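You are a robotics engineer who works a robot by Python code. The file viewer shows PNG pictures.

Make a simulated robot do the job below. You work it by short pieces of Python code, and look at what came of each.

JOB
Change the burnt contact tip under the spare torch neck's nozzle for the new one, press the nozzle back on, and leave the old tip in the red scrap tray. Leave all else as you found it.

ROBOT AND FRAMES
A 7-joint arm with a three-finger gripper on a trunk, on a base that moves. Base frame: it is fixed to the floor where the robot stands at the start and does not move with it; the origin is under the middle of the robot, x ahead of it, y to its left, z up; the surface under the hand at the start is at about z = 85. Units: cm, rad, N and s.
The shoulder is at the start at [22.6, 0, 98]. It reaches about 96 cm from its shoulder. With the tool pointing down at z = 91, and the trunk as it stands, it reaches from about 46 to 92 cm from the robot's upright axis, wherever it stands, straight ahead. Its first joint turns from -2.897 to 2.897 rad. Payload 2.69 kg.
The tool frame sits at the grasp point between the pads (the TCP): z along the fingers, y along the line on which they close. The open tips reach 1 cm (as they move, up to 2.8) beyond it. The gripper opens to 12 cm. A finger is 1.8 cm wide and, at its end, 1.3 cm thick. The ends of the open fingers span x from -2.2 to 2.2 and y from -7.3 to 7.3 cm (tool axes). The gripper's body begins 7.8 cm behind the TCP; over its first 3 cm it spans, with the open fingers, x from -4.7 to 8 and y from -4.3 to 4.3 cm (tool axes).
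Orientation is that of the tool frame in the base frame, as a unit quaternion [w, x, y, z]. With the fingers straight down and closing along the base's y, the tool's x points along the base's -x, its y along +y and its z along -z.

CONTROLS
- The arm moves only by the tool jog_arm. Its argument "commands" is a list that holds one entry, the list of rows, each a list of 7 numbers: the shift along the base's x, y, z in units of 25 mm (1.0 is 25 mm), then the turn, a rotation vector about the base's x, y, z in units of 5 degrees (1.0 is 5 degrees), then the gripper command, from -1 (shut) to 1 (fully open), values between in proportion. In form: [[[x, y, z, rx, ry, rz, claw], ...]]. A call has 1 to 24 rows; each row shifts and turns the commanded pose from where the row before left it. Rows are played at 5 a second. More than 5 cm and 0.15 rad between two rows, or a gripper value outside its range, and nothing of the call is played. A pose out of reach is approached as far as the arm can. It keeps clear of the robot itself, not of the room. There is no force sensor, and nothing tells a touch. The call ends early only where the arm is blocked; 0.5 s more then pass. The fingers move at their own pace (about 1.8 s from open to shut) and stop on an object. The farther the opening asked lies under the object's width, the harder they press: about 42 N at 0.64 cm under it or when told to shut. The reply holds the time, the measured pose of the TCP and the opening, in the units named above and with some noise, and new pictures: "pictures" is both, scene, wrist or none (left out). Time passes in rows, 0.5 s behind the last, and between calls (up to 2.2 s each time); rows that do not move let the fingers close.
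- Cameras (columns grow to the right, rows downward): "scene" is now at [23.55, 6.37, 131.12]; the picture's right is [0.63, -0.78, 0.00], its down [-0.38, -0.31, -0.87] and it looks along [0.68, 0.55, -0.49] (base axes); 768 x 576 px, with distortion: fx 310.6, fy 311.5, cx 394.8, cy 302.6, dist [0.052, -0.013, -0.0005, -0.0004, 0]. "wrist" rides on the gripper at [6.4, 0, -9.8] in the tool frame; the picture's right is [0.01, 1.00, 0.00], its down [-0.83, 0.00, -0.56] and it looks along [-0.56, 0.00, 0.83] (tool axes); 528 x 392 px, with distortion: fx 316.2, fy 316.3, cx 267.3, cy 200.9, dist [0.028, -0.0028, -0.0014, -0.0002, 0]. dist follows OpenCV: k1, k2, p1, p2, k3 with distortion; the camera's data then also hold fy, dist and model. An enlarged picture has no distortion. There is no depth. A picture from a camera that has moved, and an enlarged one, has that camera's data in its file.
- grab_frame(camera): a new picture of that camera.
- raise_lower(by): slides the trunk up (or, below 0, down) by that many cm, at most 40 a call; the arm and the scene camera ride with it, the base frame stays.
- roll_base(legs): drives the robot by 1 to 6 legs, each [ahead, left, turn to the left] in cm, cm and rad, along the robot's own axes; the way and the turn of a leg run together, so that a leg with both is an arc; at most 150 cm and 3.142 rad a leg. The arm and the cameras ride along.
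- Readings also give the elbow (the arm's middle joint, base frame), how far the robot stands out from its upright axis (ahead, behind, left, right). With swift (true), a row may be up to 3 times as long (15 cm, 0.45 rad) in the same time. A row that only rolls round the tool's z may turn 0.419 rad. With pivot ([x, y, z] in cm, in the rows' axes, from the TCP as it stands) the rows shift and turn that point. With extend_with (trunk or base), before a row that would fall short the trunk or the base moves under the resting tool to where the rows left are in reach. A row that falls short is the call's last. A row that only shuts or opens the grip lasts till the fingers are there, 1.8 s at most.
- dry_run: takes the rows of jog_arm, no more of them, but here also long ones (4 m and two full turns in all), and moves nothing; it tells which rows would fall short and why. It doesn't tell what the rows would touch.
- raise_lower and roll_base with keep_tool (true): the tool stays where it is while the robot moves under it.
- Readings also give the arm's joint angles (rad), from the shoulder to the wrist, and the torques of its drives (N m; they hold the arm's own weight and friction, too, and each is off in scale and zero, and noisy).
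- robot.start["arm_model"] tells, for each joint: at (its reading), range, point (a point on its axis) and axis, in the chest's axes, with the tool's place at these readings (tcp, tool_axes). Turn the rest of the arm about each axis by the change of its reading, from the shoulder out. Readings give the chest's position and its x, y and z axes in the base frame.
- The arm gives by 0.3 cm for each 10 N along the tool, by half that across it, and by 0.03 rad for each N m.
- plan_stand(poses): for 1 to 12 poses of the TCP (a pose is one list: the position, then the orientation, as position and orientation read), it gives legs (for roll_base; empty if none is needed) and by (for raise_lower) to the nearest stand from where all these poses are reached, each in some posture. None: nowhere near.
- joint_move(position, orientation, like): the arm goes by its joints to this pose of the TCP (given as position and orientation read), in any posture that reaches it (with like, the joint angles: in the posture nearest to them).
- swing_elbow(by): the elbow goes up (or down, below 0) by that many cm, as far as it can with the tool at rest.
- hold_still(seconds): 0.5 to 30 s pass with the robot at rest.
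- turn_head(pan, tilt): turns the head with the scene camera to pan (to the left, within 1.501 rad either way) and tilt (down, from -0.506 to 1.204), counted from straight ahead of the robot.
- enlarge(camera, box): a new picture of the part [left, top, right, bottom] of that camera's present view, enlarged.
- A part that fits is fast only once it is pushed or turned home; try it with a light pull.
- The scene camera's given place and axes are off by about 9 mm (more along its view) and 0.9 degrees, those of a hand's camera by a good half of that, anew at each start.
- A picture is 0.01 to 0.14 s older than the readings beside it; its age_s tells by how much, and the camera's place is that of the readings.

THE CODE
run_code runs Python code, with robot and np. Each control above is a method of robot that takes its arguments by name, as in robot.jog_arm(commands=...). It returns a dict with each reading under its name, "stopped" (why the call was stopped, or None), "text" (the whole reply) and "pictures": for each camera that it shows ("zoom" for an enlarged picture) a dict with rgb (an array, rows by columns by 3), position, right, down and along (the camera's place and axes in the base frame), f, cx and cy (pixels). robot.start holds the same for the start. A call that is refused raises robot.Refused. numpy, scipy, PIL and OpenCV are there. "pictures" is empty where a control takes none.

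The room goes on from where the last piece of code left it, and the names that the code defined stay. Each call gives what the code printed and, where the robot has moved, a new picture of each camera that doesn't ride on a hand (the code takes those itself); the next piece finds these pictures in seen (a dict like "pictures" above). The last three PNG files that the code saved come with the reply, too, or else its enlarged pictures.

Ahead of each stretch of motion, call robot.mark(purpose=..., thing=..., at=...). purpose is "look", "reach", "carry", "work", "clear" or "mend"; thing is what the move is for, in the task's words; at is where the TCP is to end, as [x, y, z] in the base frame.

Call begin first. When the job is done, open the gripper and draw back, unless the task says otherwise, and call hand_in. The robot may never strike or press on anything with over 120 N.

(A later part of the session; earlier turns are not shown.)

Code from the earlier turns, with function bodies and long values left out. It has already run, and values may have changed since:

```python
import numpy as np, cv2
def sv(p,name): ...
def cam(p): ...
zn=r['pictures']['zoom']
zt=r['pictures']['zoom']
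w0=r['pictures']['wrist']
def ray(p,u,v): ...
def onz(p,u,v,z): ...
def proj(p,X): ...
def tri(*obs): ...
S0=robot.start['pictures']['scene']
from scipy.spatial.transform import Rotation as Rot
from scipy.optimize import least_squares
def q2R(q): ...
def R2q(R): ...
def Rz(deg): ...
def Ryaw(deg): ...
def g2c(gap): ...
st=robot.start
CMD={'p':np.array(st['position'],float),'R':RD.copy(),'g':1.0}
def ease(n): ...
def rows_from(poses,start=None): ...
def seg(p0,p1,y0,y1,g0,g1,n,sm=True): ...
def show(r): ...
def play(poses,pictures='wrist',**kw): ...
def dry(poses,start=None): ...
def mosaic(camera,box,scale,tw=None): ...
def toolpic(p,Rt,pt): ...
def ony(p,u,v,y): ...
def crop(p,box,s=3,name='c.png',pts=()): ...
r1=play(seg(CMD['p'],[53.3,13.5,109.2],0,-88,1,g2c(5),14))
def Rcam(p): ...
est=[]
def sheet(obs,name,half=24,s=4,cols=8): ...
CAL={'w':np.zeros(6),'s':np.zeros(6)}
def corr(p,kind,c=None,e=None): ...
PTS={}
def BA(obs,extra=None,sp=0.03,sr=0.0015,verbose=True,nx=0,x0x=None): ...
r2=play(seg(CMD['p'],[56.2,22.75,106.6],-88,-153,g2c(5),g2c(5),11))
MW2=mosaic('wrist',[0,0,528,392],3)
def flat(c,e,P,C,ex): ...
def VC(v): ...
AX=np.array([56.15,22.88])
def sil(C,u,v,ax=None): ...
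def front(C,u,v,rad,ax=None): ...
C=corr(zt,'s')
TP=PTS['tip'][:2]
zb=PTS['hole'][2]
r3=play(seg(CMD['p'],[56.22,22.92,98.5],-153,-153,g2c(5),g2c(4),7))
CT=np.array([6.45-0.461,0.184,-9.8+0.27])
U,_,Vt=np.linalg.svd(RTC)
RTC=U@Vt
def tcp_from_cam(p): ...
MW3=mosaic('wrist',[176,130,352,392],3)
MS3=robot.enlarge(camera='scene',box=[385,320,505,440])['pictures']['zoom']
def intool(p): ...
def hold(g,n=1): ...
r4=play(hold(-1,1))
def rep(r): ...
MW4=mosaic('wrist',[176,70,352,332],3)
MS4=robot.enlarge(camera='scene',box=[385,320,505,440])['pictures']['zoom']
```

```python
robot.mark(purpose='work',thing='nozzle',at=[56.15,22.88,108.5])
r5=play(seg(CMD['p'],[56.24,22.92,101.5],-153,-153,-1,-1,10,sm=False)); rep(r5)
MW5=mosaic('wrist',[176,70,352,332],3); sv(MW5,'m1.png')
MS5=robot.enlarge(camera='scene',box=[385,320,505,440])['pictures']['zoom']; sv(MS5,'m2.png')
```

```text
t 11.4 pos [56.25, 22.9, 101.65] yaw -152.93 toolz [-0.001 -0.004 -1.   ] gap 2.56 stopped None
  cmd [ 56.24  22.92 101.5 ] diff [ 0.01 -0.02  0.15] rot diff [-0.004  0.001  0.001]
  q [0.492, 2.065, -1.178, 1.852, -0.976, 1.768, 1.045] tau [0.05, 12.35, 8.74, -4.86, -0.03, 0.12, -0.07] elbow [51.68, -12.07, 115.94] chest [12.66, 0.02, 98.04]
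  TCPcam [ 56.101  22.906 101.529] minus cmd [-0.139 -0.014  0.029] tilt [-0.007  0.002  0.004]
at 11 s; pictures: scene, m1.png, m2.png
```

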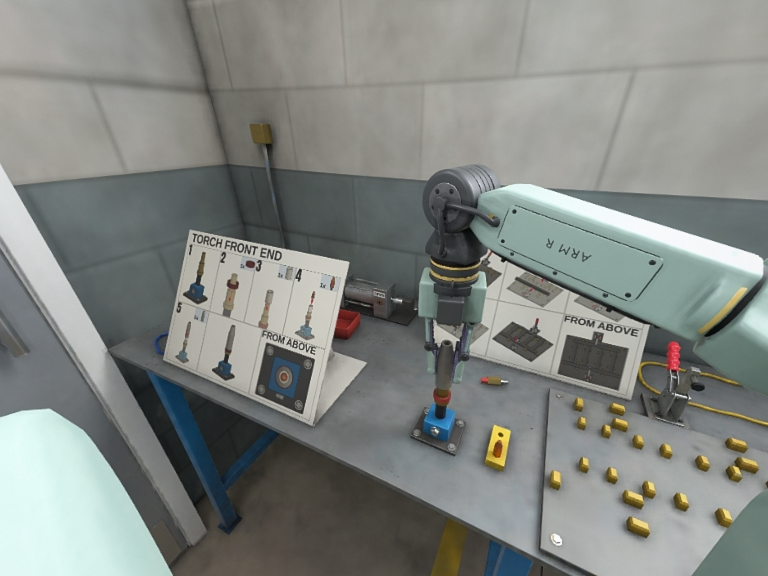

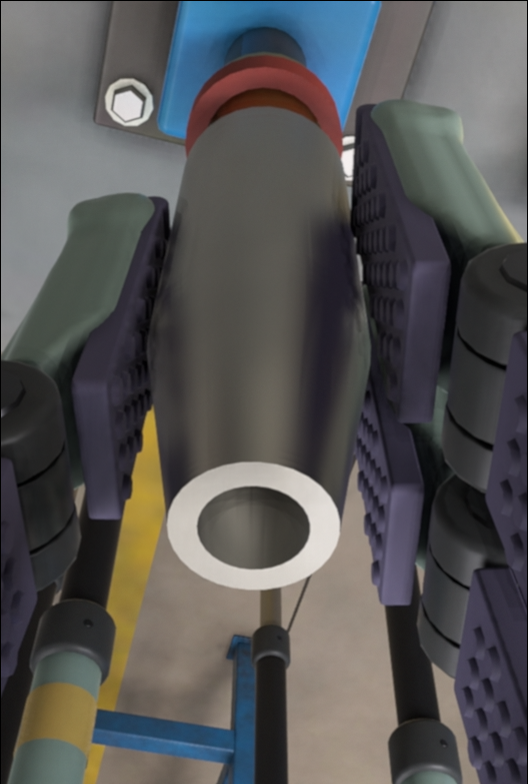

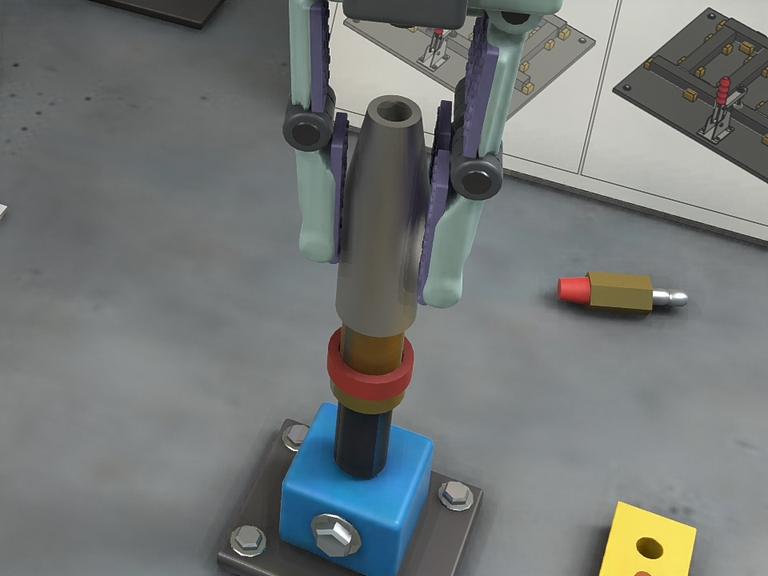

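```python
def onx(p,u,v,x):
    o,d=ray(p,u,v); return o+d*(x-o[0])/d[0]
print('top before',onx(intool(MW4),254,620,0),'after',onx(intool(MW5),253.5,528,0))
X,e=tri((corr(MW5,'w'),253.5,528),(corr(MS5,'s'),394.5,111)); print('top',X,e)
C=corr(MS5,'s'); print('bottom',front(C,374,338,1.33),sil(C,336,300),sil(C,416,316))
print('brass',sil(C,343,335),sil(C,403,345))
print('before: bottom',front(corr(MS4,'s'),370,381,1.33),'ring bottom',front(corr(MS4,'s'),368,400,1.43),front(C,368,400,1.43))
t5,R5=rep(r5); print('top in tool',R5.T@(X-t5))
P=seg(CMD['p'],[56.26,22.92,109.3],-153,-153,-1,-1,8)
dry(P)
```

```text
top before [ 0.     0.038 -4.003] after [-0.     0.012 -2.868]
top [ 56.098  22.896 104.375] [0.01, 0.01]
bottom [54.997 22.216 96.228] (-1.292, 96.405) (1.351, 96.223)
brass (-0.96, 94.87) (1.045, 94.832)
before: bottom [55.015 22.187 94.294] ring bottom [54.925 22.142 93.52 ] [54.916 22.157 93.519]
  TCPcam [ 56.101  22.906 101.529] minus cmd [-0.139 -0.014  0.029] tilt [-0.007  0.002  0.004]
top in tool [-0.019  0.022 -2.846]
every row is in reach
at 11 s; pictures: scene
```

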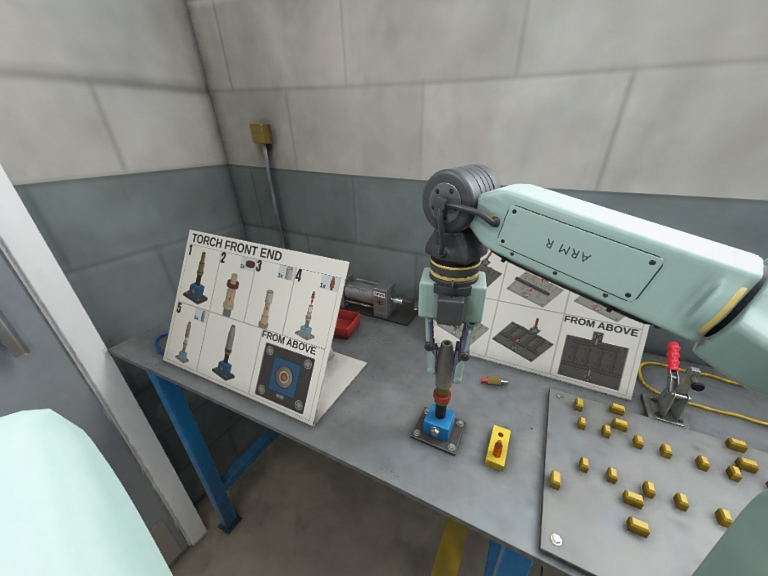

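```python
r6=play(seg(CMD['p'],[56.28,22.94,109.2],-153,-153,-1,-1,12)); rep(r6)
MW6=mosaic('wrist',[176,0,352,262],3); sv(MW6,'m1.png')
MS6=robot.enlarge(camera='scene',box=[385,300,505,420])['pictures']['zoom']; sv(MS6,'m2.png')
ZS6=robot.enlarge(camera='scene',box=[405,340,485,400])['pictures']['zoom']; sv(ZS6,'m3.png')
```

```text
t 14.1 pos [56.17, 22.76, 109.36] yaw -152.93 toolz [-0.001 -0.002 -1.   ] gap 2.56 stopped None
  cmd [ 56.28  22.94 109.2 ] diff [-0.11 -0.18  0.16] rot diff [-0.002  0.001  0.001]
  q [0.421, 2.103, -1.061, 1.667, -0.942, 1.953, 1.038] tau [0.02, 12.67, 8.1, -4.45, -0.01, 0.09, -0.08] elbow [51.39, -9.8, 117.68] chest [12.39, 0.04, 98.0]
  TCPcam [ 56.023  22.78  109.45 ] minus cmd [-0.257 -0.16   0.25 ] tilt [-0.004  0.001  0.003]
at 14 s; pictures: scene, m1.png, m2.png, m3.png
```

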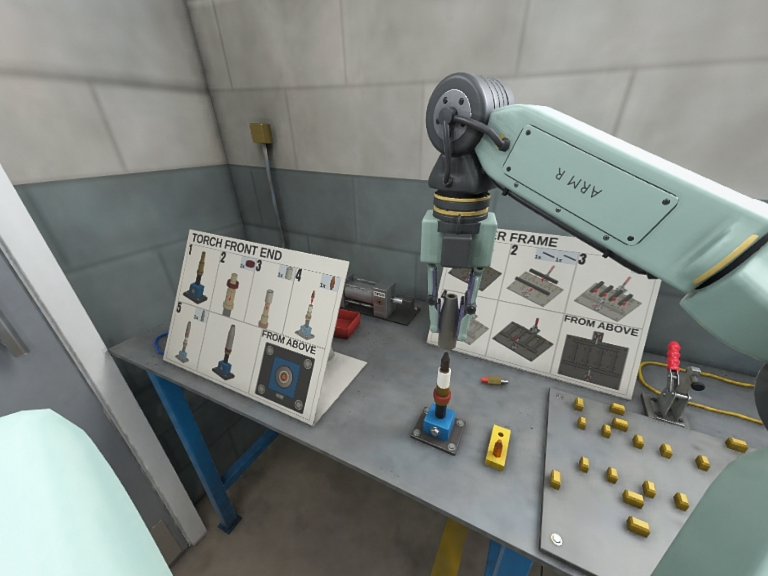

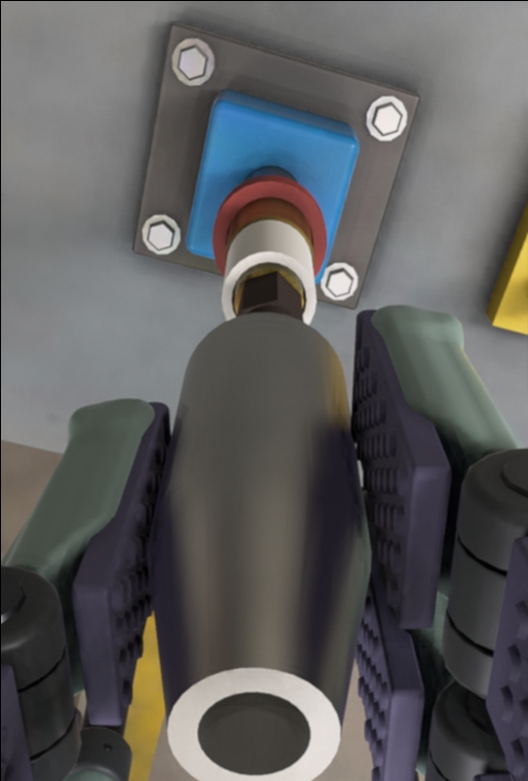

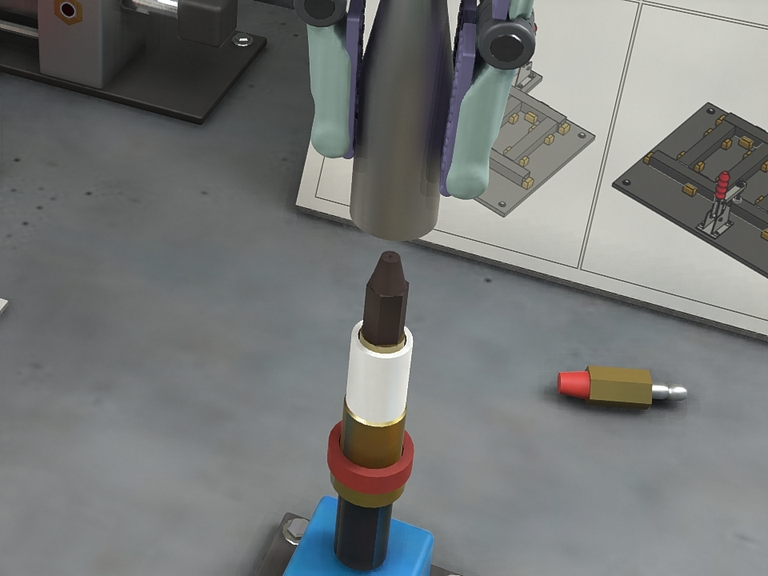

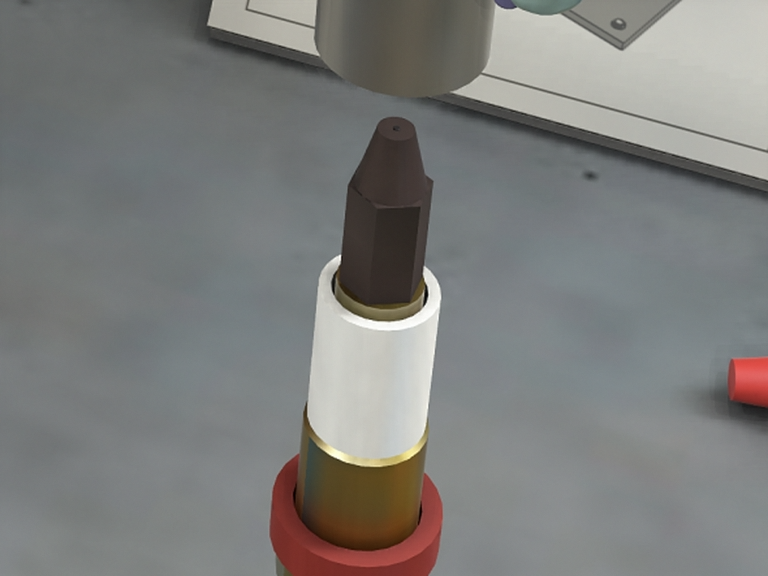

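```python
print(r6['text']); print(cam(ZS6))
C=corr(ZS6,'s')
print('tip top',sil(C,396,128.5),onz(C,396,128.5,102.35))
print('hex top corners',front(C,375,207,0.665),front(C,420,205,0.665),sil(C,433,182),sil(C,349,182))
print('hex bot corners',front(C,367,304,0.665),front(C,410,302,0.665))
print('sleeve top',sil(C,318,285),sil(C,441,295),front(C,378,331,0.95),'bot',front(C,366,461,0.95),'brass',sil(C,336,285),sil(C,423,295),front(C,378,308,0.7))
Cw=corr(MW6,'w')
print('nozzle top tool',onx(intool(MW6),253.5,733,0))
for u,v in((242,281),(277,271),(299,291)):
    X=onz(Cw,u,v,99.3); d=X[:2]-AX; print(X,np.linalg.norm(d),np.degrees(np.arctan2(d[1],d[0])))
for nm,(u,v) in dict(a=(375,207),b=(420,205)).items():
    X=front(C,u,v,0.665); d=X[:2]-AX; print(np.degrees(np.arctan2(d[1],d[0])))
C=corr(zt,'s')
print('block bottom',sil(C,406,541,PTS['cNR'][:2]),sil(C,236,472,PTS['cNL'][:2]),'speck',PTS['speck'])
```

```text
clock: 14.1
position: [56.17, 22.76, 109.36]
orientation: [0.001, 0.972, 0.234, -0.001]
finger_gap: 2.56
joint angles: [0.421, 2.103, -1.061, 1.667, -0.942, 1.953, 1.038]
joint torques: [0.02, 12.67, 8.1, -4.45, -0.01, 0.09, -0.08]
elbow: [51.39, -9.8, 117.68]
joints allow a turn about the tool's z of: [1.92, -4.014]
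trunk travel left (down, up): [-55.7, 5.7]
robot x, y, heading: [0.1, -0.23, -0.003]
stands out: [64.4, 30.6, 30.6, 30.6]
chest position: [12.39, 0.04, 98.0]
chest axes: [[1.0, 0.0, 0.0], [0.0, 1.0, 0.0], [0.0, 0.0, 1.0]]
head pan, tilt: [0.675, 0.511]
{'position': array([ 23.56,   6.36, 131.06]), 'right': array([ 0.625, -0.78 ,  0.   ]), 'down': array([-0.382, -0.306, -0.872]), 'along': array([ 0.681,  0.545, -0.489]), 'f': 2995.5, 'cx': -98.4, 'cy': -357.5, 'age_s': 0.03}
tip top (0.018, 102.365) [ 56.175  22.872 102.35 ]
hex top corners [ 55.498  22.749 101.278] [ 55.999  22.232 101.262] (0.676, 101.415) (-0.626, 101.19)
hex bot corners [55.505 22.72  99.293] [56.018 22.228 99.253]
sleeve top (-0.964, 98.999) (1.003, 99.15) [55.335 22.392 99.032] bot [55.349 22.369 96.217] brass (-0.677, 99.041) (0.72, 99.087) [55.54  22.537 99.288]
nozzle top tool [ 0.     0.009 -2.855]
[56.314 23.412 99.3  ] 0.5567387858067435 72.83681242991804
[56.819 22.871 99.3  ] 0.6688450236199972 -0.7741922510979351
[56.67  22.285 99.3  ] 0.789941946823517 -48.82852099625436
-168.63784921428723
-103.09552919212759
block bottom (-0.008, 85.113) (0.014, 85.128) speck [67.2   10.388 85.085]
at 14 s; pictures: none, as the robot has not moved
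```

```python
for n,uv in (('tb3',(193,61)),('tb4',(386,118)),('tb2',(161,234)),('tb1',(339,281))): print(n,proj(Cw,PTS[n])-uv)
for n,uv in (('tb2',(112,146)),): print('w4',n,proj(corr(MW4,'w'),PTS[n])-uv)
for n,uv in (('tb2',(129,102)),): print('w5',n,proj(corr(MW5,'w'),PTS[n])-uv)
crop(MW6,[200,220,340,340],6,'c1.png',[proj(Cw,[AX[0]+0.665*np.cos(np.radians(a)),AX[1]+0.665*np.sin(np.radians(a)),99.28]) for a in np.arange(-166,200,60)])
from scipy.interpolate import CubicSpline, PchipInterpolator
def path(wps,n,yaws=None,gs=None,Rs=None,easeit=True,ts=None):
    """smooth path through waypoints (first = start); yaw and grip follow the same parameter"""
    W=np.array(wps,float)
    if ts is None:
        L=np.r_[0,np.cumsum(np.linalg.norm(np.diff(W,axis=0),axis=1))]; ts=L/L[-1]
    sp=PchipInterpolator(ts,W); tt=ease(n) if easeit else np.arange(1,n+1)/n
    out=[]
    for t in tt:
        y=np.interp(t,ts,yaws); g=np.interp(t,ts,gs)
        out.append((sp(t),Ryaw(y),g))
    return out
PARK=np.array([66.0,29.0])
P=path([CMD['p'],[59.5,25,109.2],[64.5,28.1,105],[PARK[0],PARK[1],97],[PARK[0],PARK[1],91.4]],18,[-153,-160,-180,-200,-205],[-1]*5)
for p in P: print(p[0], np.linalg.norm(p[0][:2]-AX).round(1))
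dry(P)
```

```text
tb3 [-5.883 -1.631]
tb4 [-4.224 -2.391]
tb2 [-5.138 -2.089]
tb1 [-4.668 -1.975]
w4 tb2 [-1.003 -0.679]
w5 tb2 [-1.453  0.198]
[ 56.889  23.332 109.2  ] 0.9
[ 57.698  23.853 109.2  ] 1.8
[ 58.658  24.466 109.2  ] 3.0
[ 59.707  25.13  109.19 ] 4.2
[ 60.913  25.885 108.814] 5.6
[ 62.225  26.701 107.931] 7.2
[ 63.452  27.458 106.685] 8.6
[ 64.36   28.015 105.311] 9.7
[ 64.89   28.335 103.904] 10.3
[ 65.347  28.609 102.225] 10.8
[ 65.703  28.823 100.41 ] 11.3
[65.927 28.956 98.614] 11.5
[66.    29.    96.971] 11.6
[66.    29.    95.501] 11.6
[66.    29.    94.174] 11.6
[66.    29.    93.026] 11.6
[66.    29.    92.091] 11.6
[66.  29.  91.4] 11.6
every row is in reach
at 14 s; pictures: scene, c1.png
```

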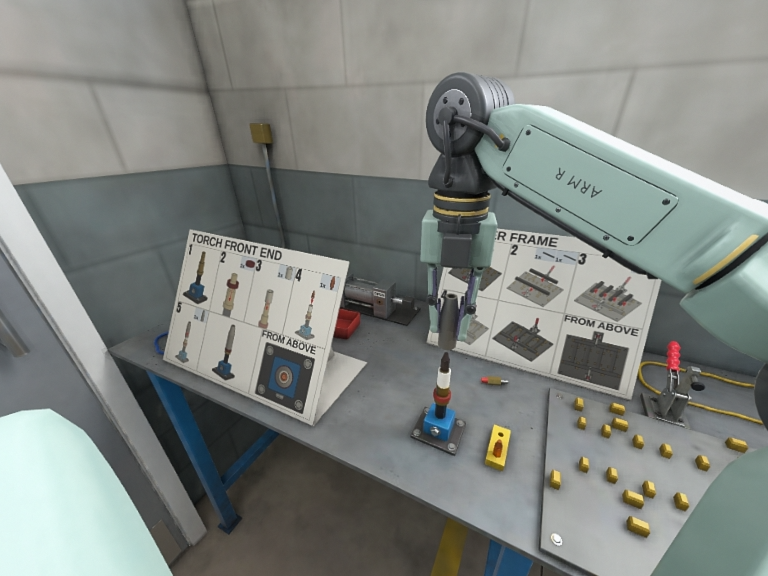

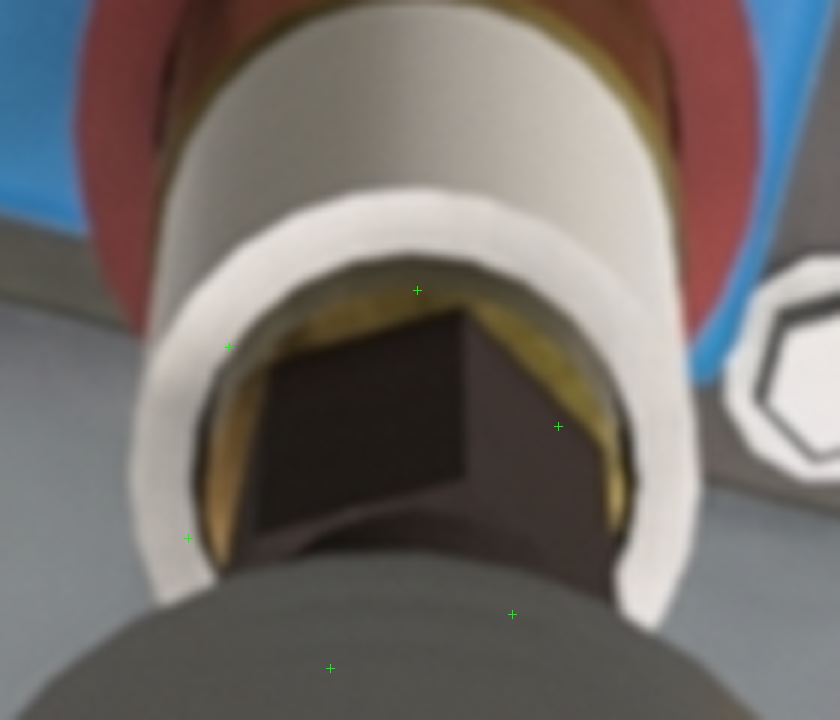

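```python
robot.mark(purpose='carry',thing='nozzle',at=[66,29,90.4])
P=path([CMD['p'],[59.5,25,109.2],[64.5,28.1,105],[PARK[0],PARK[1],97],[PARK[0],PARK[1],91.6]],17,[-153,-160,-180,-200,-205],[-1]*5)
P+=[(np.array([*PARK,z]),Ryaw(-205),-1) for z in (91.05,90.7,90.5,90.38)]
r7=play(P); rep(r7)
MW7=mosaic('wrist',[176,0,352,262],3); sv(MW7,'m1.png')
u,v=proj(S0,[*PARK,90]); MS7=robot.enlarge(camera='scene',box=[int(u-50),int(v-40),int(u+50),int(v+35)])['pictures']['zoom']; sv(MS7,'m2.png')
print('nozzle top tool',onx(intool(MW7),253.5,733,0))
```

```text
t 18.8 pos [65.92, 28.76, 90.51] yaw 155.29 toolz [-0.002 -0.002 -1.   ] gap 2.56 stopped None
  cmd [66.   29.   90.38] diff [-0.08 -0.24  0.13] rot diff [-0.002  0.002  0.005]
  q [0.272, 1.932, -1.496, 1.627, -1.203, 1.623, 1.81] tau [0.55, 16.78, 10.47, -3.0, -0.03, -0.01, 0.03] elbow [55.83, -5.63, 110.9] chest [12.4, 0.04, 98.05]
  TCPcam [65.889 28.882 90.584] minus cmd [-0.111 -0.118  0.204] tilt [-0.001  0.003  0.005]
nozzle top tool [ 0.     0.009 -2.855]
at 19 s; pictures: scene, m1.png, m2.png
```

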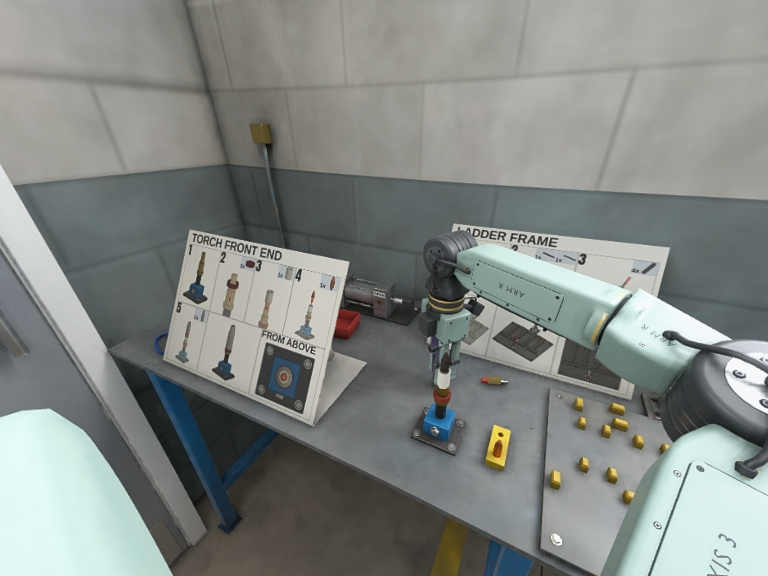

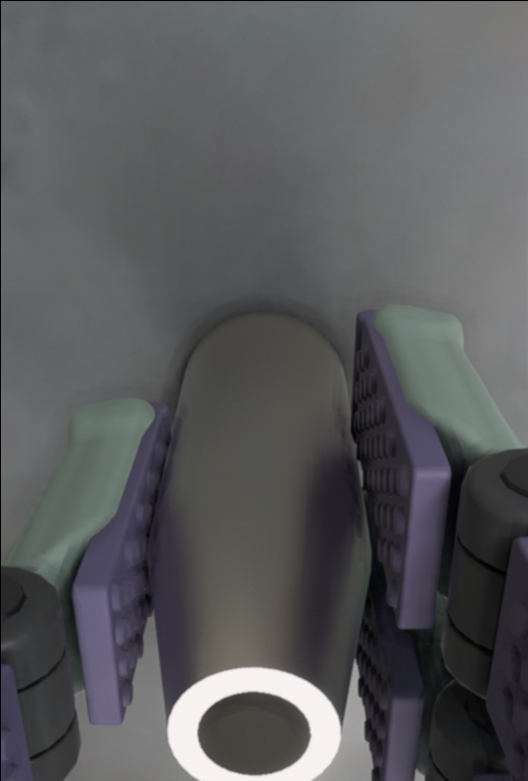

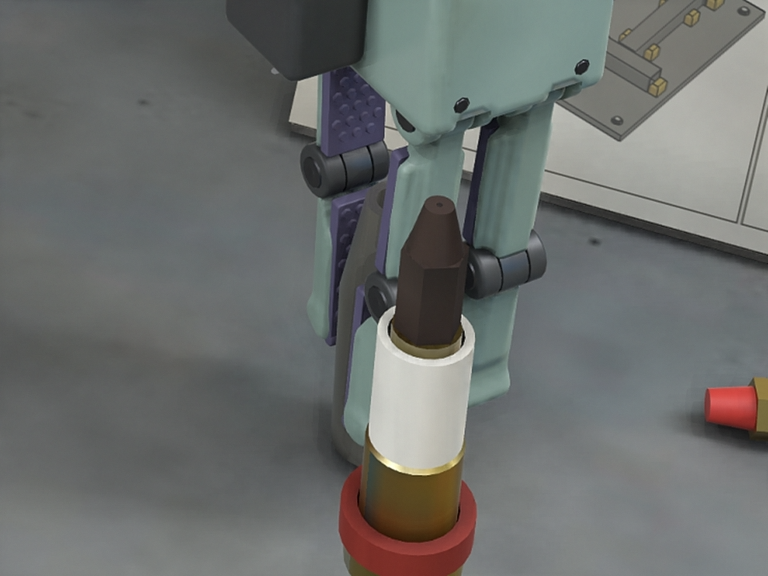

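```python
t7,R7=rep(r7)
C=corr(MS7,'s')
def circ(c,rad,n=24): return [np.array(c)+rad*np.array([np.cos(a),np.sin(a),0]) for a in np.linspace(0,2*np.pi,n,endpoint=False)]
nb=t7+R7@np.array([0,0.02,5.33]); print('nozzle bottom',nb)
crop(MS7,[290,380,400,490],8,'c1.png',[proj(C,X) for X in circ([nb[0],nb[1],85.11],1.33)])
print(cam(MS7))
```

```text
TCPcam [65.889 28.882 90.584] minus cmd [-0.111 -0.118  0.204] tilt [-0.001  0.003  0.005]
nozzle bottom [65.867 28.861 85.254]
{'position': array([ 23.57,   6.37, 131.1 ]), 'right': array([ 0.625, -0.78 ,  0.   ]), 'down': array([-0.382, -0.306, -0.872]), 'along': array([ 0.681,  0.545, -0.489]), 'f': 2394.5, 'cx': 44.8, 'cy': -185.6, 'age_s': 0.056}
at 19 s; pictures: c1.png
```

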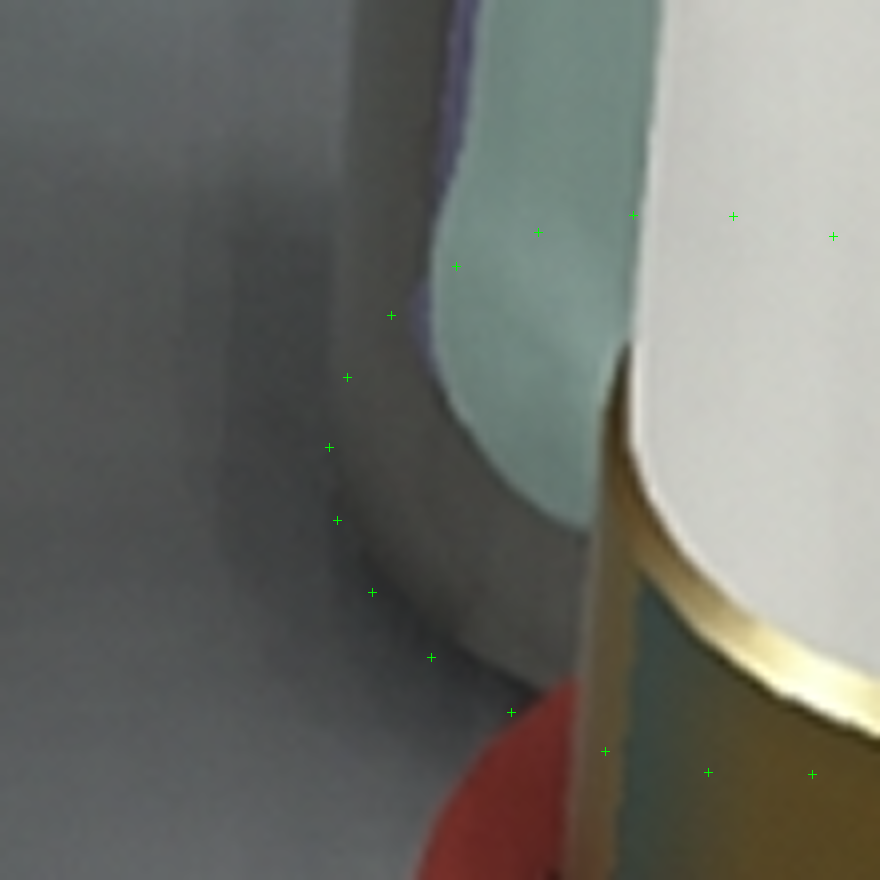

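```python
P=[(np.array([*PARK,z]),Ryaw(-205),-1) for z in (90.27,90.18,90.18)]
P+=[(np.array([*PARK,90.18]),Ryaw(-205),g2c(4.4))]
r8=play(P,pictures='wrist'); rep(r8)
MW8=mosaic('wrist',[176,70,352,332],3); sv(MW8,'m1.png')
```

```text
t 20.0 pos [66.0, 28.88, 90.27] yaw 155.18 toolz [-0.002 -0.002 -1.   ] gap 4.38 stopped None
  cmd [66.   29.   90.18] diff [ 0.   -0.12  0.09] rot diff [-0.002  0.002  0.003]
  q [0.274, 1.932, -1.497, 1.628, -1.204, 1.62, 1.812] tau [0.27, 15.96, 9.52, -3.13, -0.08, 0.07, -0.02] elbow [55.83, -5.63, 110.9] chest [12.39, 0.04, 98.05]
  TCPcam [65.672 29.027 90.403] minus cmd [-0.328  0.027  0.223] tilt [0.001 0.004 0.004]
at 20 s; pictures: scene, m1.png
```

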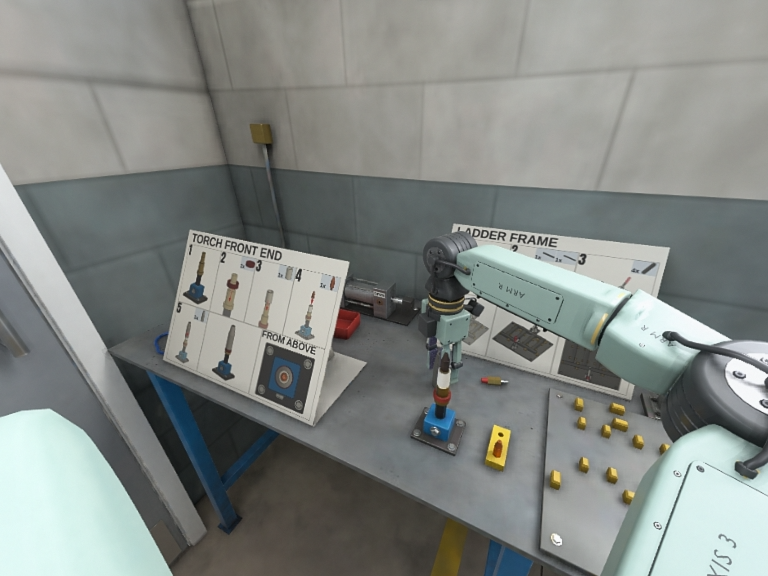

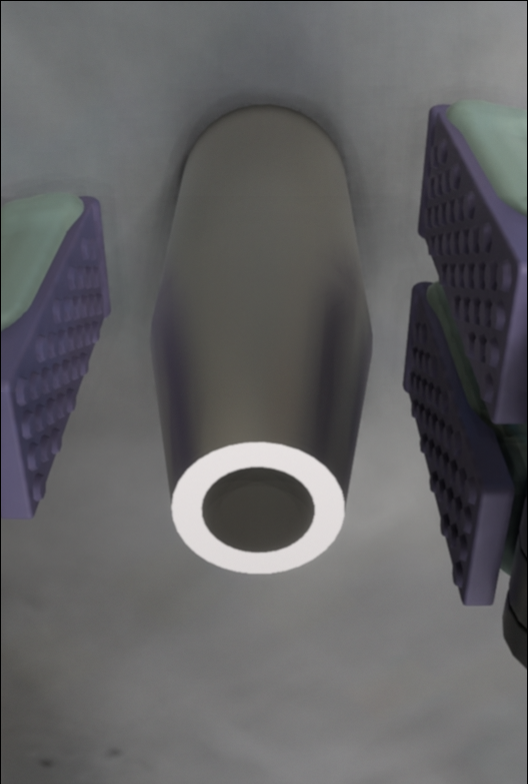

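```python
print('nozzle top tool',onx(intool(MW8),258.5,510,0),onz(intool(MW8),258.5,510,-2.9))
PARKCMD=dict(CMD)
robot.mark(purpose='reach',thing='burnt contact tip',at=[56.15,22.88,102.2])
P=path([CMD['p'],[66,29,97.5],[64.6,28.1,104],[60.5,25.5,106.8],[56.3,22.92,106.0]],18,[-205,-205,-210,-220,-226],[g2c(4.4),g2c(4.4),g2c(4),g2c(3),g2c(3)])
for p in P: print(p[0], np.linalg.norm(p[0][:2]-AX).round(1))
r9=play(P); rep(r9)
MW9=mosaic('wrist',[0,0,528,262],3); sv(MW9,'m1.png')
ZW9=robot.enlarge(camera='wrist',box=[216,95,304,160])['pictures']['zoom']; sv(ZW9,'m2.png')
ZS9=robot.enlarge(camera='scene',box=[395,315,505,400])['pictures']['zoom']; sv(ZS9,'m3.png')
```

```text
nozzle top tool [ 0.     0.056 -2.613] [ 0.249  0.061 -2.9  ]
[66.    29.    90.869] 11.6
[66.    29.    91.802] 11.6
[66.    29.    92.944] 11.6
[66.    29.    94.263] 11.6
[66.    29.    95.725] 11.6
[66.    29.    97.298] 11.6
[65.91  28.942 99.025] 11.5
[ 65.607  28.747 100.887] 11.1
[ 65.142  28.448 102.643] 10.6
[ 64.58   28.087 104.038] 9.9
[ 63.636  27.484 105.223] 8.8
[ 62.295  26.631 106.226] 7.2
[ 60.928  25.768 106.759] 5.6
[ 59.753  25.035 106.793] 4.2
[ 58.669  24.366 106.721] 2.9
[ 57.705  23.775 106.542] 1.8
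[ 56.902  23.286 106.279] 0.9
[ 56.3   22.92 106.  ] 0.2
t 24.2 pos [56.19, 22.83, 105.99] yaw 134.20 toolz [ 0.001  0.002 -1.   ] gap 3.01 stopped None
  cmd [ 56.3   22.92 106.  ] diff [-0.11 -0.09 -0.01] rot diff [ 0.002 -0.001  0.004]
  q [0.457, 2.077, -1.103, 1.758, -0.96, 1.873, 2.318] tau [0.14, 12.4, 7.91, -4.43, -0.04, 0.13, 0.0] elbow [51.46, -10.85, 116.73] chest [12.61, -0.01, 98.07]
  TCPcam [ 55.955  22.914 106.032] minus cmd [-0.345 -0.006  0.032] tilt [ 0.001 -0.001  0.007]
at 24 s; pictures: scene, m1.png, m2.png, m3.png
```

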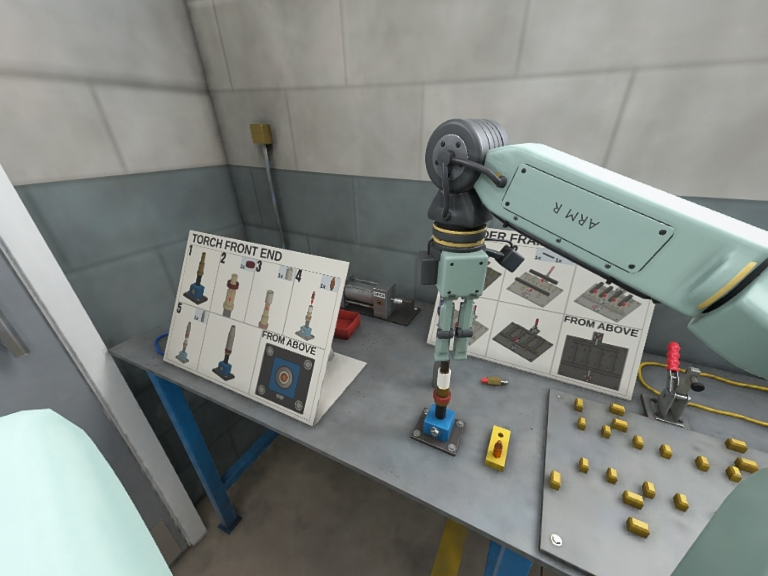

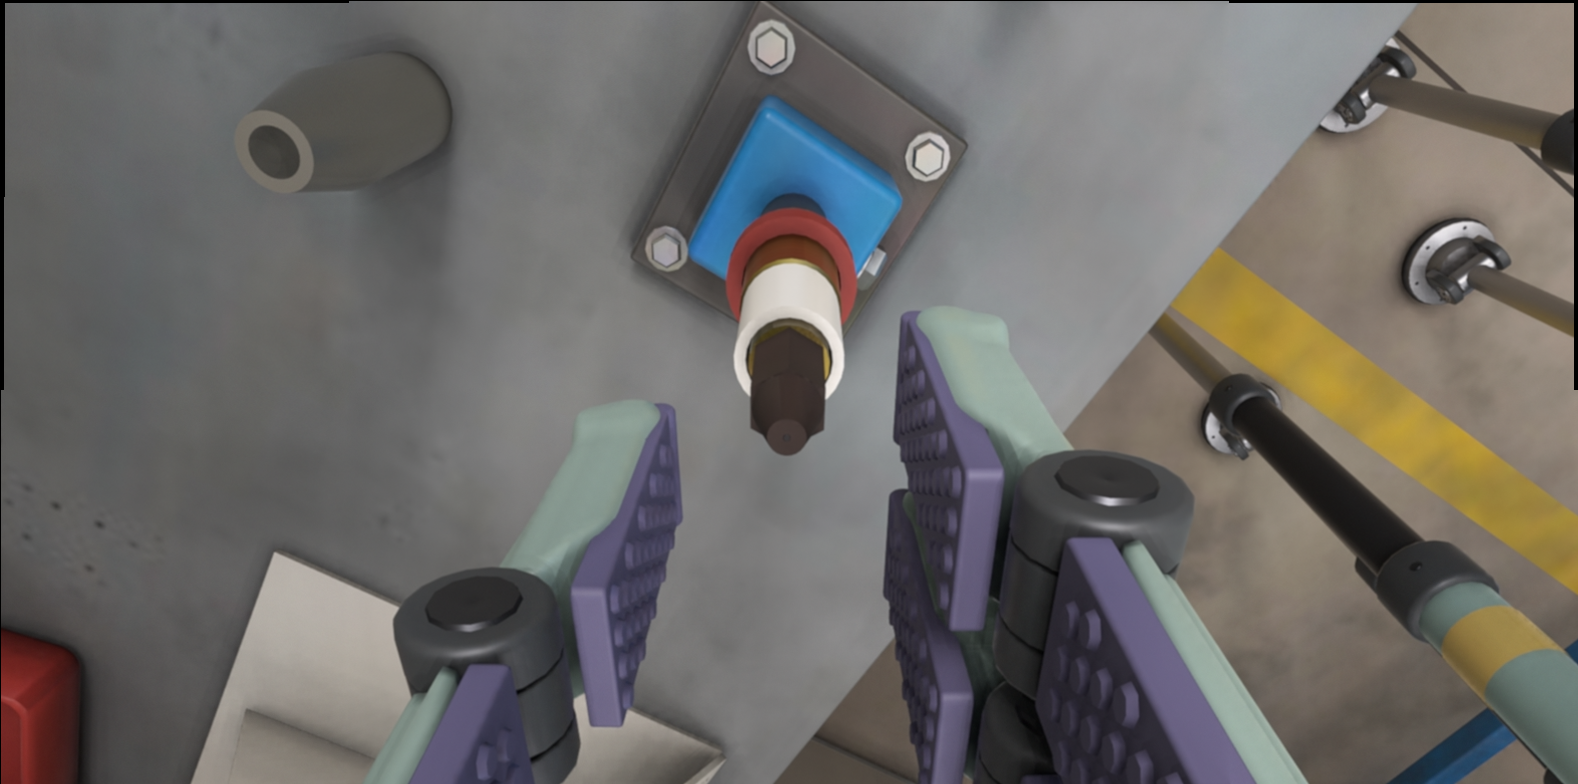

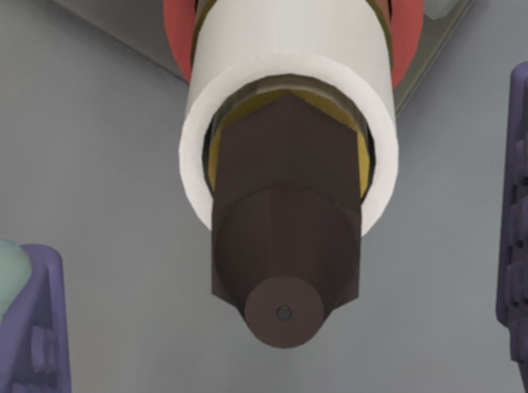

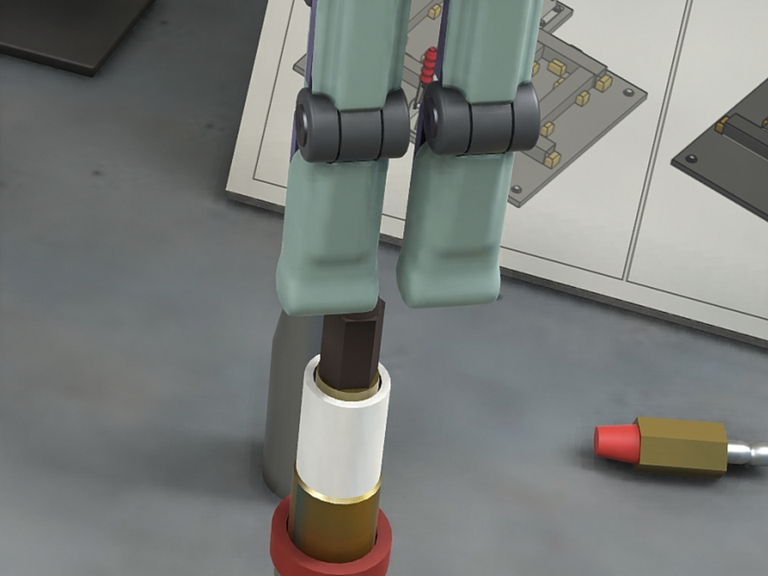

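```python
PTS['oldtop']=np.array([56.15,22.88,102.36])
def locate(obs,sp=0.15,sr=0.003):
    """obs: list of (picture, point, u, v) all from one hand pose; gives TCP and tool axes"""
    def f(e):
        res=[e[:3]/sp,e[3:]/sr]
        for (p,X,u,v) in obs:
            X=PTS[X] if isinstance(X,str) else X
            res.append((proj(corr(p,'w',e=e),X)-[u,v])/(p['f']/950*0.7))
        return np.concatenate(res)
    s=least_squares(f,np.zeros(6)); e=s.x
    p=obs[0][0]; Rt=Rot.from_rotvec(e[3:]).as_matrix()@Rcam(p)@RTC.T; t=corr(p,'w',e=e)['position']-Rt@CT
    print('locate: TCP',t,'minus cmd',t-CMD['p'],'tilt',Rot.from_matrix(Rt@CMD['R'].T).as_rotvec(),'e',e,'res',s.fun[6:].round(1))
    return t,Rt,e
t9,R9,e9=locate([(MW9,'tb4',771,47),(MW9,'tb1',927,157),(MW9,'tb3',666,249),(ZW9,'oldtop',284,312.5)])
T=intool(MW9)
print('A near',onx(T,904,311,2.2),'T near',onx(T,672,404,0.9),'B near',onx(T,892,491,-0.42),'T far',onx(T,682,521,-0.9))
print('tip in tool',R9.T@(PTS['oldtop']-t9), R9.T@(np.array([56.15,22.88,99.28])-t9))
Tz=intool(ZW9); zb=(R9.T@(np.array([56.15,22.88,99.28])-t9))[2]
for u,v in((291,92),(222,131),(356,133)): print(onz(Tz,u,v,zb))
for u,v in((211,293),(359,297)): print(onz(Tz,u,v,zb-2))
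Cw=corr(MW9,'w',e=e9); print('parked nozzle',onz(Cw,274,152,93.29))
print('foot corner',onz(Cw,275,553,85.3))
```

```text
locate: TCP [ 56.122  22.924 106.092] minus cmd [-0.178  0.004  0.092] tilt [ 0.001 -0.001  0.007] e [0.168 0.009 0.058 0.    0.    0.   ] res [ 0.  -0.4  0.1  0.1 -0.1  0.5 -0.1 -0.1]
A near [2.2   1.564 2.93 ] T near [ 0.9   -1.556  2.939] B near [-0.42   1.558  2.918] T far [-0.9   -1.525  2.863]
tip in tool [0.053 0.016 3.732] [0.055 0.021 6.812]
[0.741 0.047 6.812]
[ 0.393 -0.56   6.812]
[0.38  0.617 6.812]
[-0.263 -0.587  4.812]
[-0.293  0.613  4.812]
parked nozzle [65.822 28.859 93.29 ]
foot corner [61.228 45.147 85.3  ]
at 24 s; pictures: none, as the robot has not moved
```

```python
r10=play(seg(CMD['p'],[56.34,22.91,102.35],-226,-226.3,g2c(3),g2c(2.2),6)); rep(r10)
def wz(box=[216,115,304,180]): return robot.enlarge(camera='wrist',box=box)['pictures']['zoom']
def wview(name='m1.png'):
    M=mosaic('wrist',[176,0,352,245],3); sv(M,name); return M
MW10=wview()
ZW10=mosaic('wrist',[216,105,304,225],6); sv(ZW10,'m2.png')
```

```text
t 26.3 pos [56.31, 22.92, 102.31] yaw 133.84 toolz [ 0.002 -0.001 -1.   ] gap 2.19 stopped None
  cmd [ 56.34  22.91 102.35] diff [-0.03  0.01 -0.04] rot diff [-0.001 -0.002  0.003]
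  q [0.473, 2.039, -1.15, 1.838, -0.995, 1.806, 2.344] tau [0.14, 12.12, 8.34, -4.08, -0.04, 0.05, 0.0] elbow [52.16, -11.19, 115.65] chest [12.61, -0.01, 98.07]
  TCPcam [ 55.982  22.897 102.342] minus cmd [-0.358 -0.013 -0.008] tilt [-0.002 -0.     0.003]
at 26 s; pictures: scene, m1.png, m2.png
```

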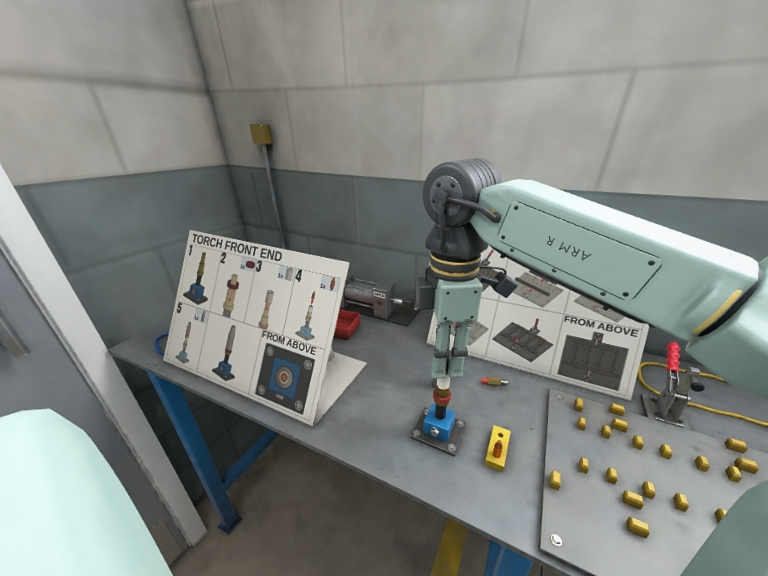

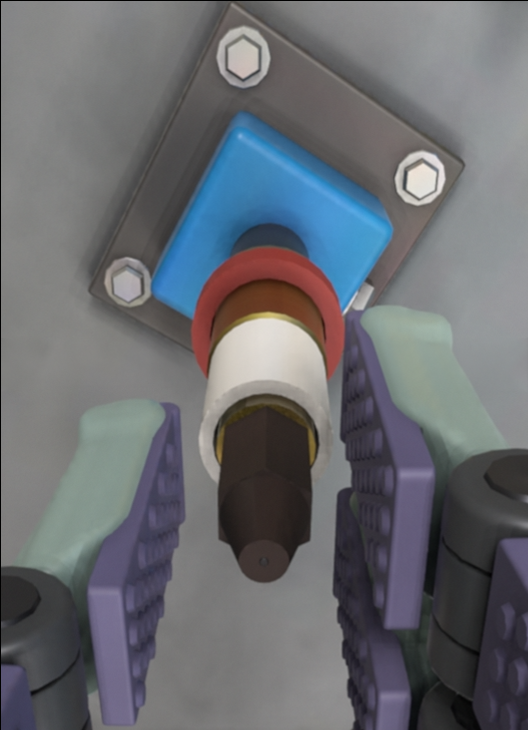

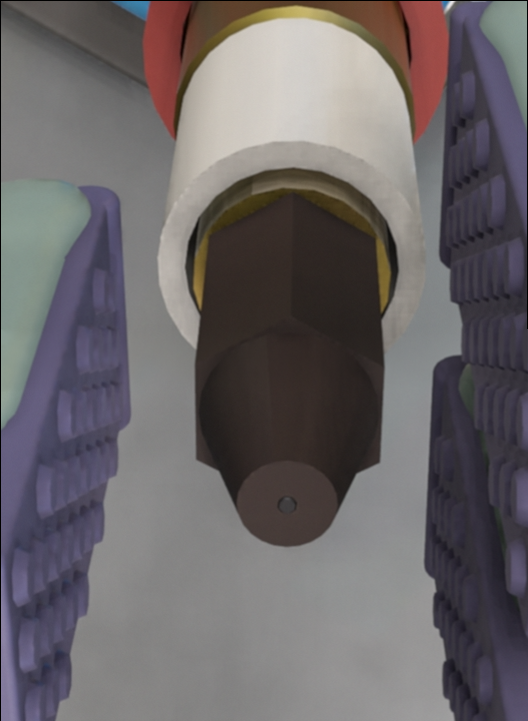

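```python
t10,R10,e10=locate([(MW10,'tb4',243.5,56.5),(MW10,'tb1',420.5,178),(MW10,'tb3',128,282),(ZW10,'oldtop',287,504)])
print('tip in tool',R10.T@(PTS['oldtop']-t10), R10.T@(np.array([56.15,22.88,99.28])-t10))
r11=play(hold(-1,1)); rep(r11)
MW11=wview()
ZW11=mosaic('wrist',[216,105,304,225],6); sv(ZW11,'m2.png')
ZS11=robot.enlarge(camera='scene',box=[400,335,490,405])['pictures']['zoom']; sv(ZS11,'m3.png')
```

```text
locate: TCP [ 56.121  23.019 102.364] minus cmd [-0.219  0.109  0.014] tilt [ 0.    -0.001  0.004] e [ 0.133  0.107  0.018  0.002 -0.001  0.001] res [ 0.  -0.6 -0.4  0.   0.3  0.7  0.  -0. ]
tip in tool [0.12  0.075 0.004] [0.118 0.078 3.084]
t 27.2 pos [56.23, 22.83, 102.3] yaw 133.74 toolz [ 0.004 -0.002 -1.   ] gap 1.02 stopped None
  cmd [ 56.34  22.91 102.35] diff [-0.11 -0.08 -0.05] rot diff [-0.002 -0.004  0.001]
  q [0.475, 2.039, -1.15, 1.84, -0.995, 1.806, 2.344] tau [-0.93, 13.09, 9.64, -4.64, 0.29, -0.32, -0.04] elbow [52.16, -11.19, 115.65] chest [12.63, -0.02, 98.07]
  TCPcam [ 56.111  23.022 102.25 ] minus cmd [-0.229  0.112 -0.1  ] tilt [-0.004 -0.001 -0.   ]
at 27 s; pictures: scene, m1.png, m2.png, m3.png
```

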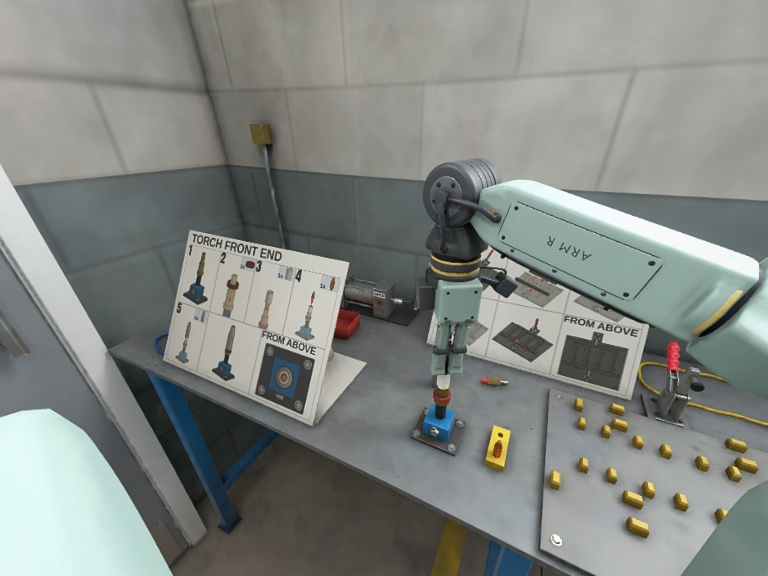

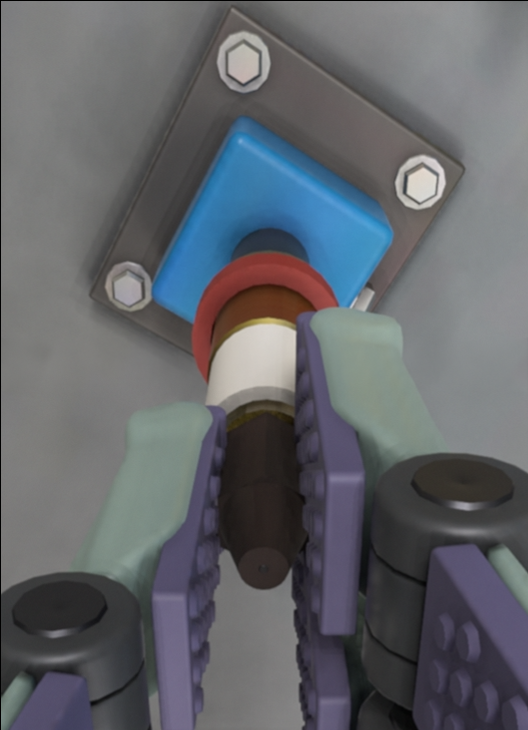

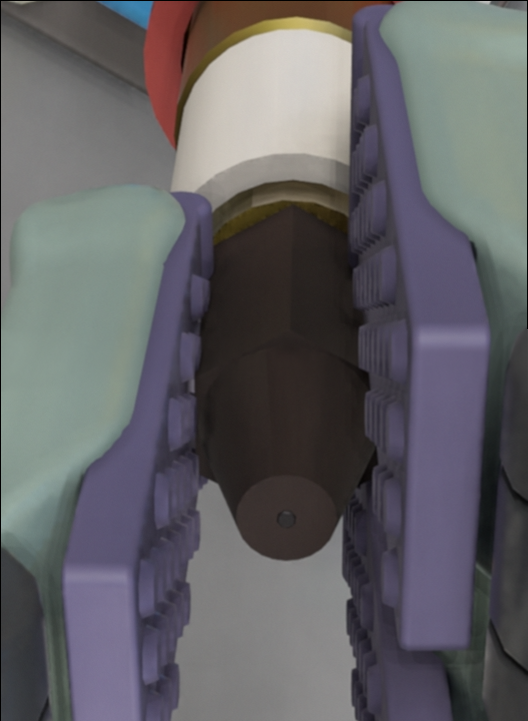

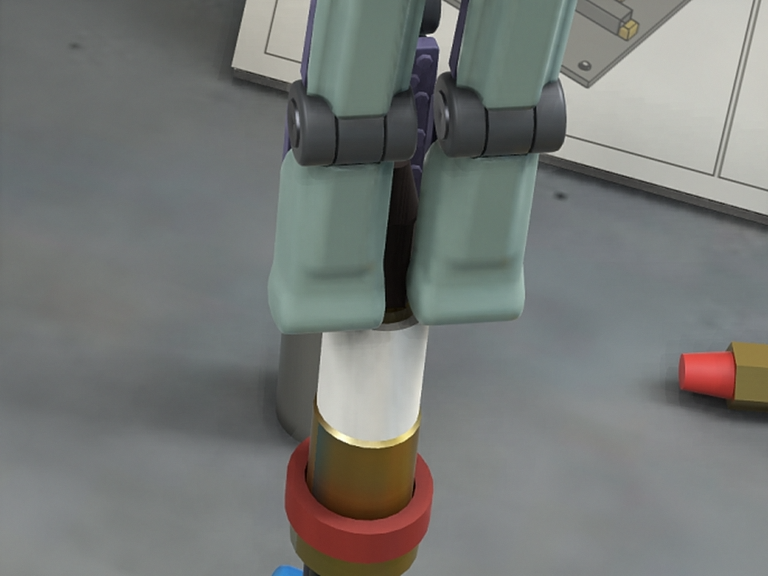

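```python
robot.mark(purpose='work',thing='burnt contact tip',at=[56.15,22.88,102.6])
AXC=np.array([56.36,22.79]); OFF=np.array([0.0,0.07,0])
def spose(yaw,z,g,axc=None,off=None):
    axc=AXC if axc is None else axc; off=OFF if off is None else off
    R=Ryaw(yaw); return (np.array([axc[0],axc[1],z])-R@off,R,g)
def stroke(y0,y1,z0,z1,g,step=8.4):
    n=int(np.ceil(abs(y1-y0)/step)); return [spose(y0+(y1-y0)*k/n,z0+(z1-z0)*k/n,g) for k in range(1,n+1)]
P=[spose(-224,102.35,-1),spose(-220,102.35,-1),spose(-214,102.36,-1)]+stroke(-214,-106,102.36,102.42,-1)
r12=play(P); rep(r12)
MW12=wview()
ZW12=mosaic('wrist',[216,105,304,225],6); sv(ZW12,'m2.png')
ZS12=robot.enlarge(camera='scene',box=[400,335,490,405])['pictures']['zoom']; sv(ZS12,'m3.png')
```

```text
t 30.8 pos [56.22, 22.89, 102.32] yaw -105.69 toolz [ 0.     0.003 -1.   ] gap 1.01 stopped None
  cmd [ 56.293  22.809 102.42 ] diff [-0.073  0.081 -0.1  ] rot diff [ 0.003 -0.     0.005]
  q [0.426, 1.939, -1.079, 1.84, -1.056, 1.904, 0.298] tau [0.72, 13.79, 9.25, -4.03, 0.08, 0.87, 0.01] elbow [53.88, -10.84, 112.36] chest [12.72, -0.0, 97.9]
  TCPcam [ 56.056  22.935 102.403] minus cmd [-0.237  0.125 -0.017] tilt [0.001 0.    0.01 ]
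at 31 s; pictures: scene, m1.png, m2.png, m3.png
```

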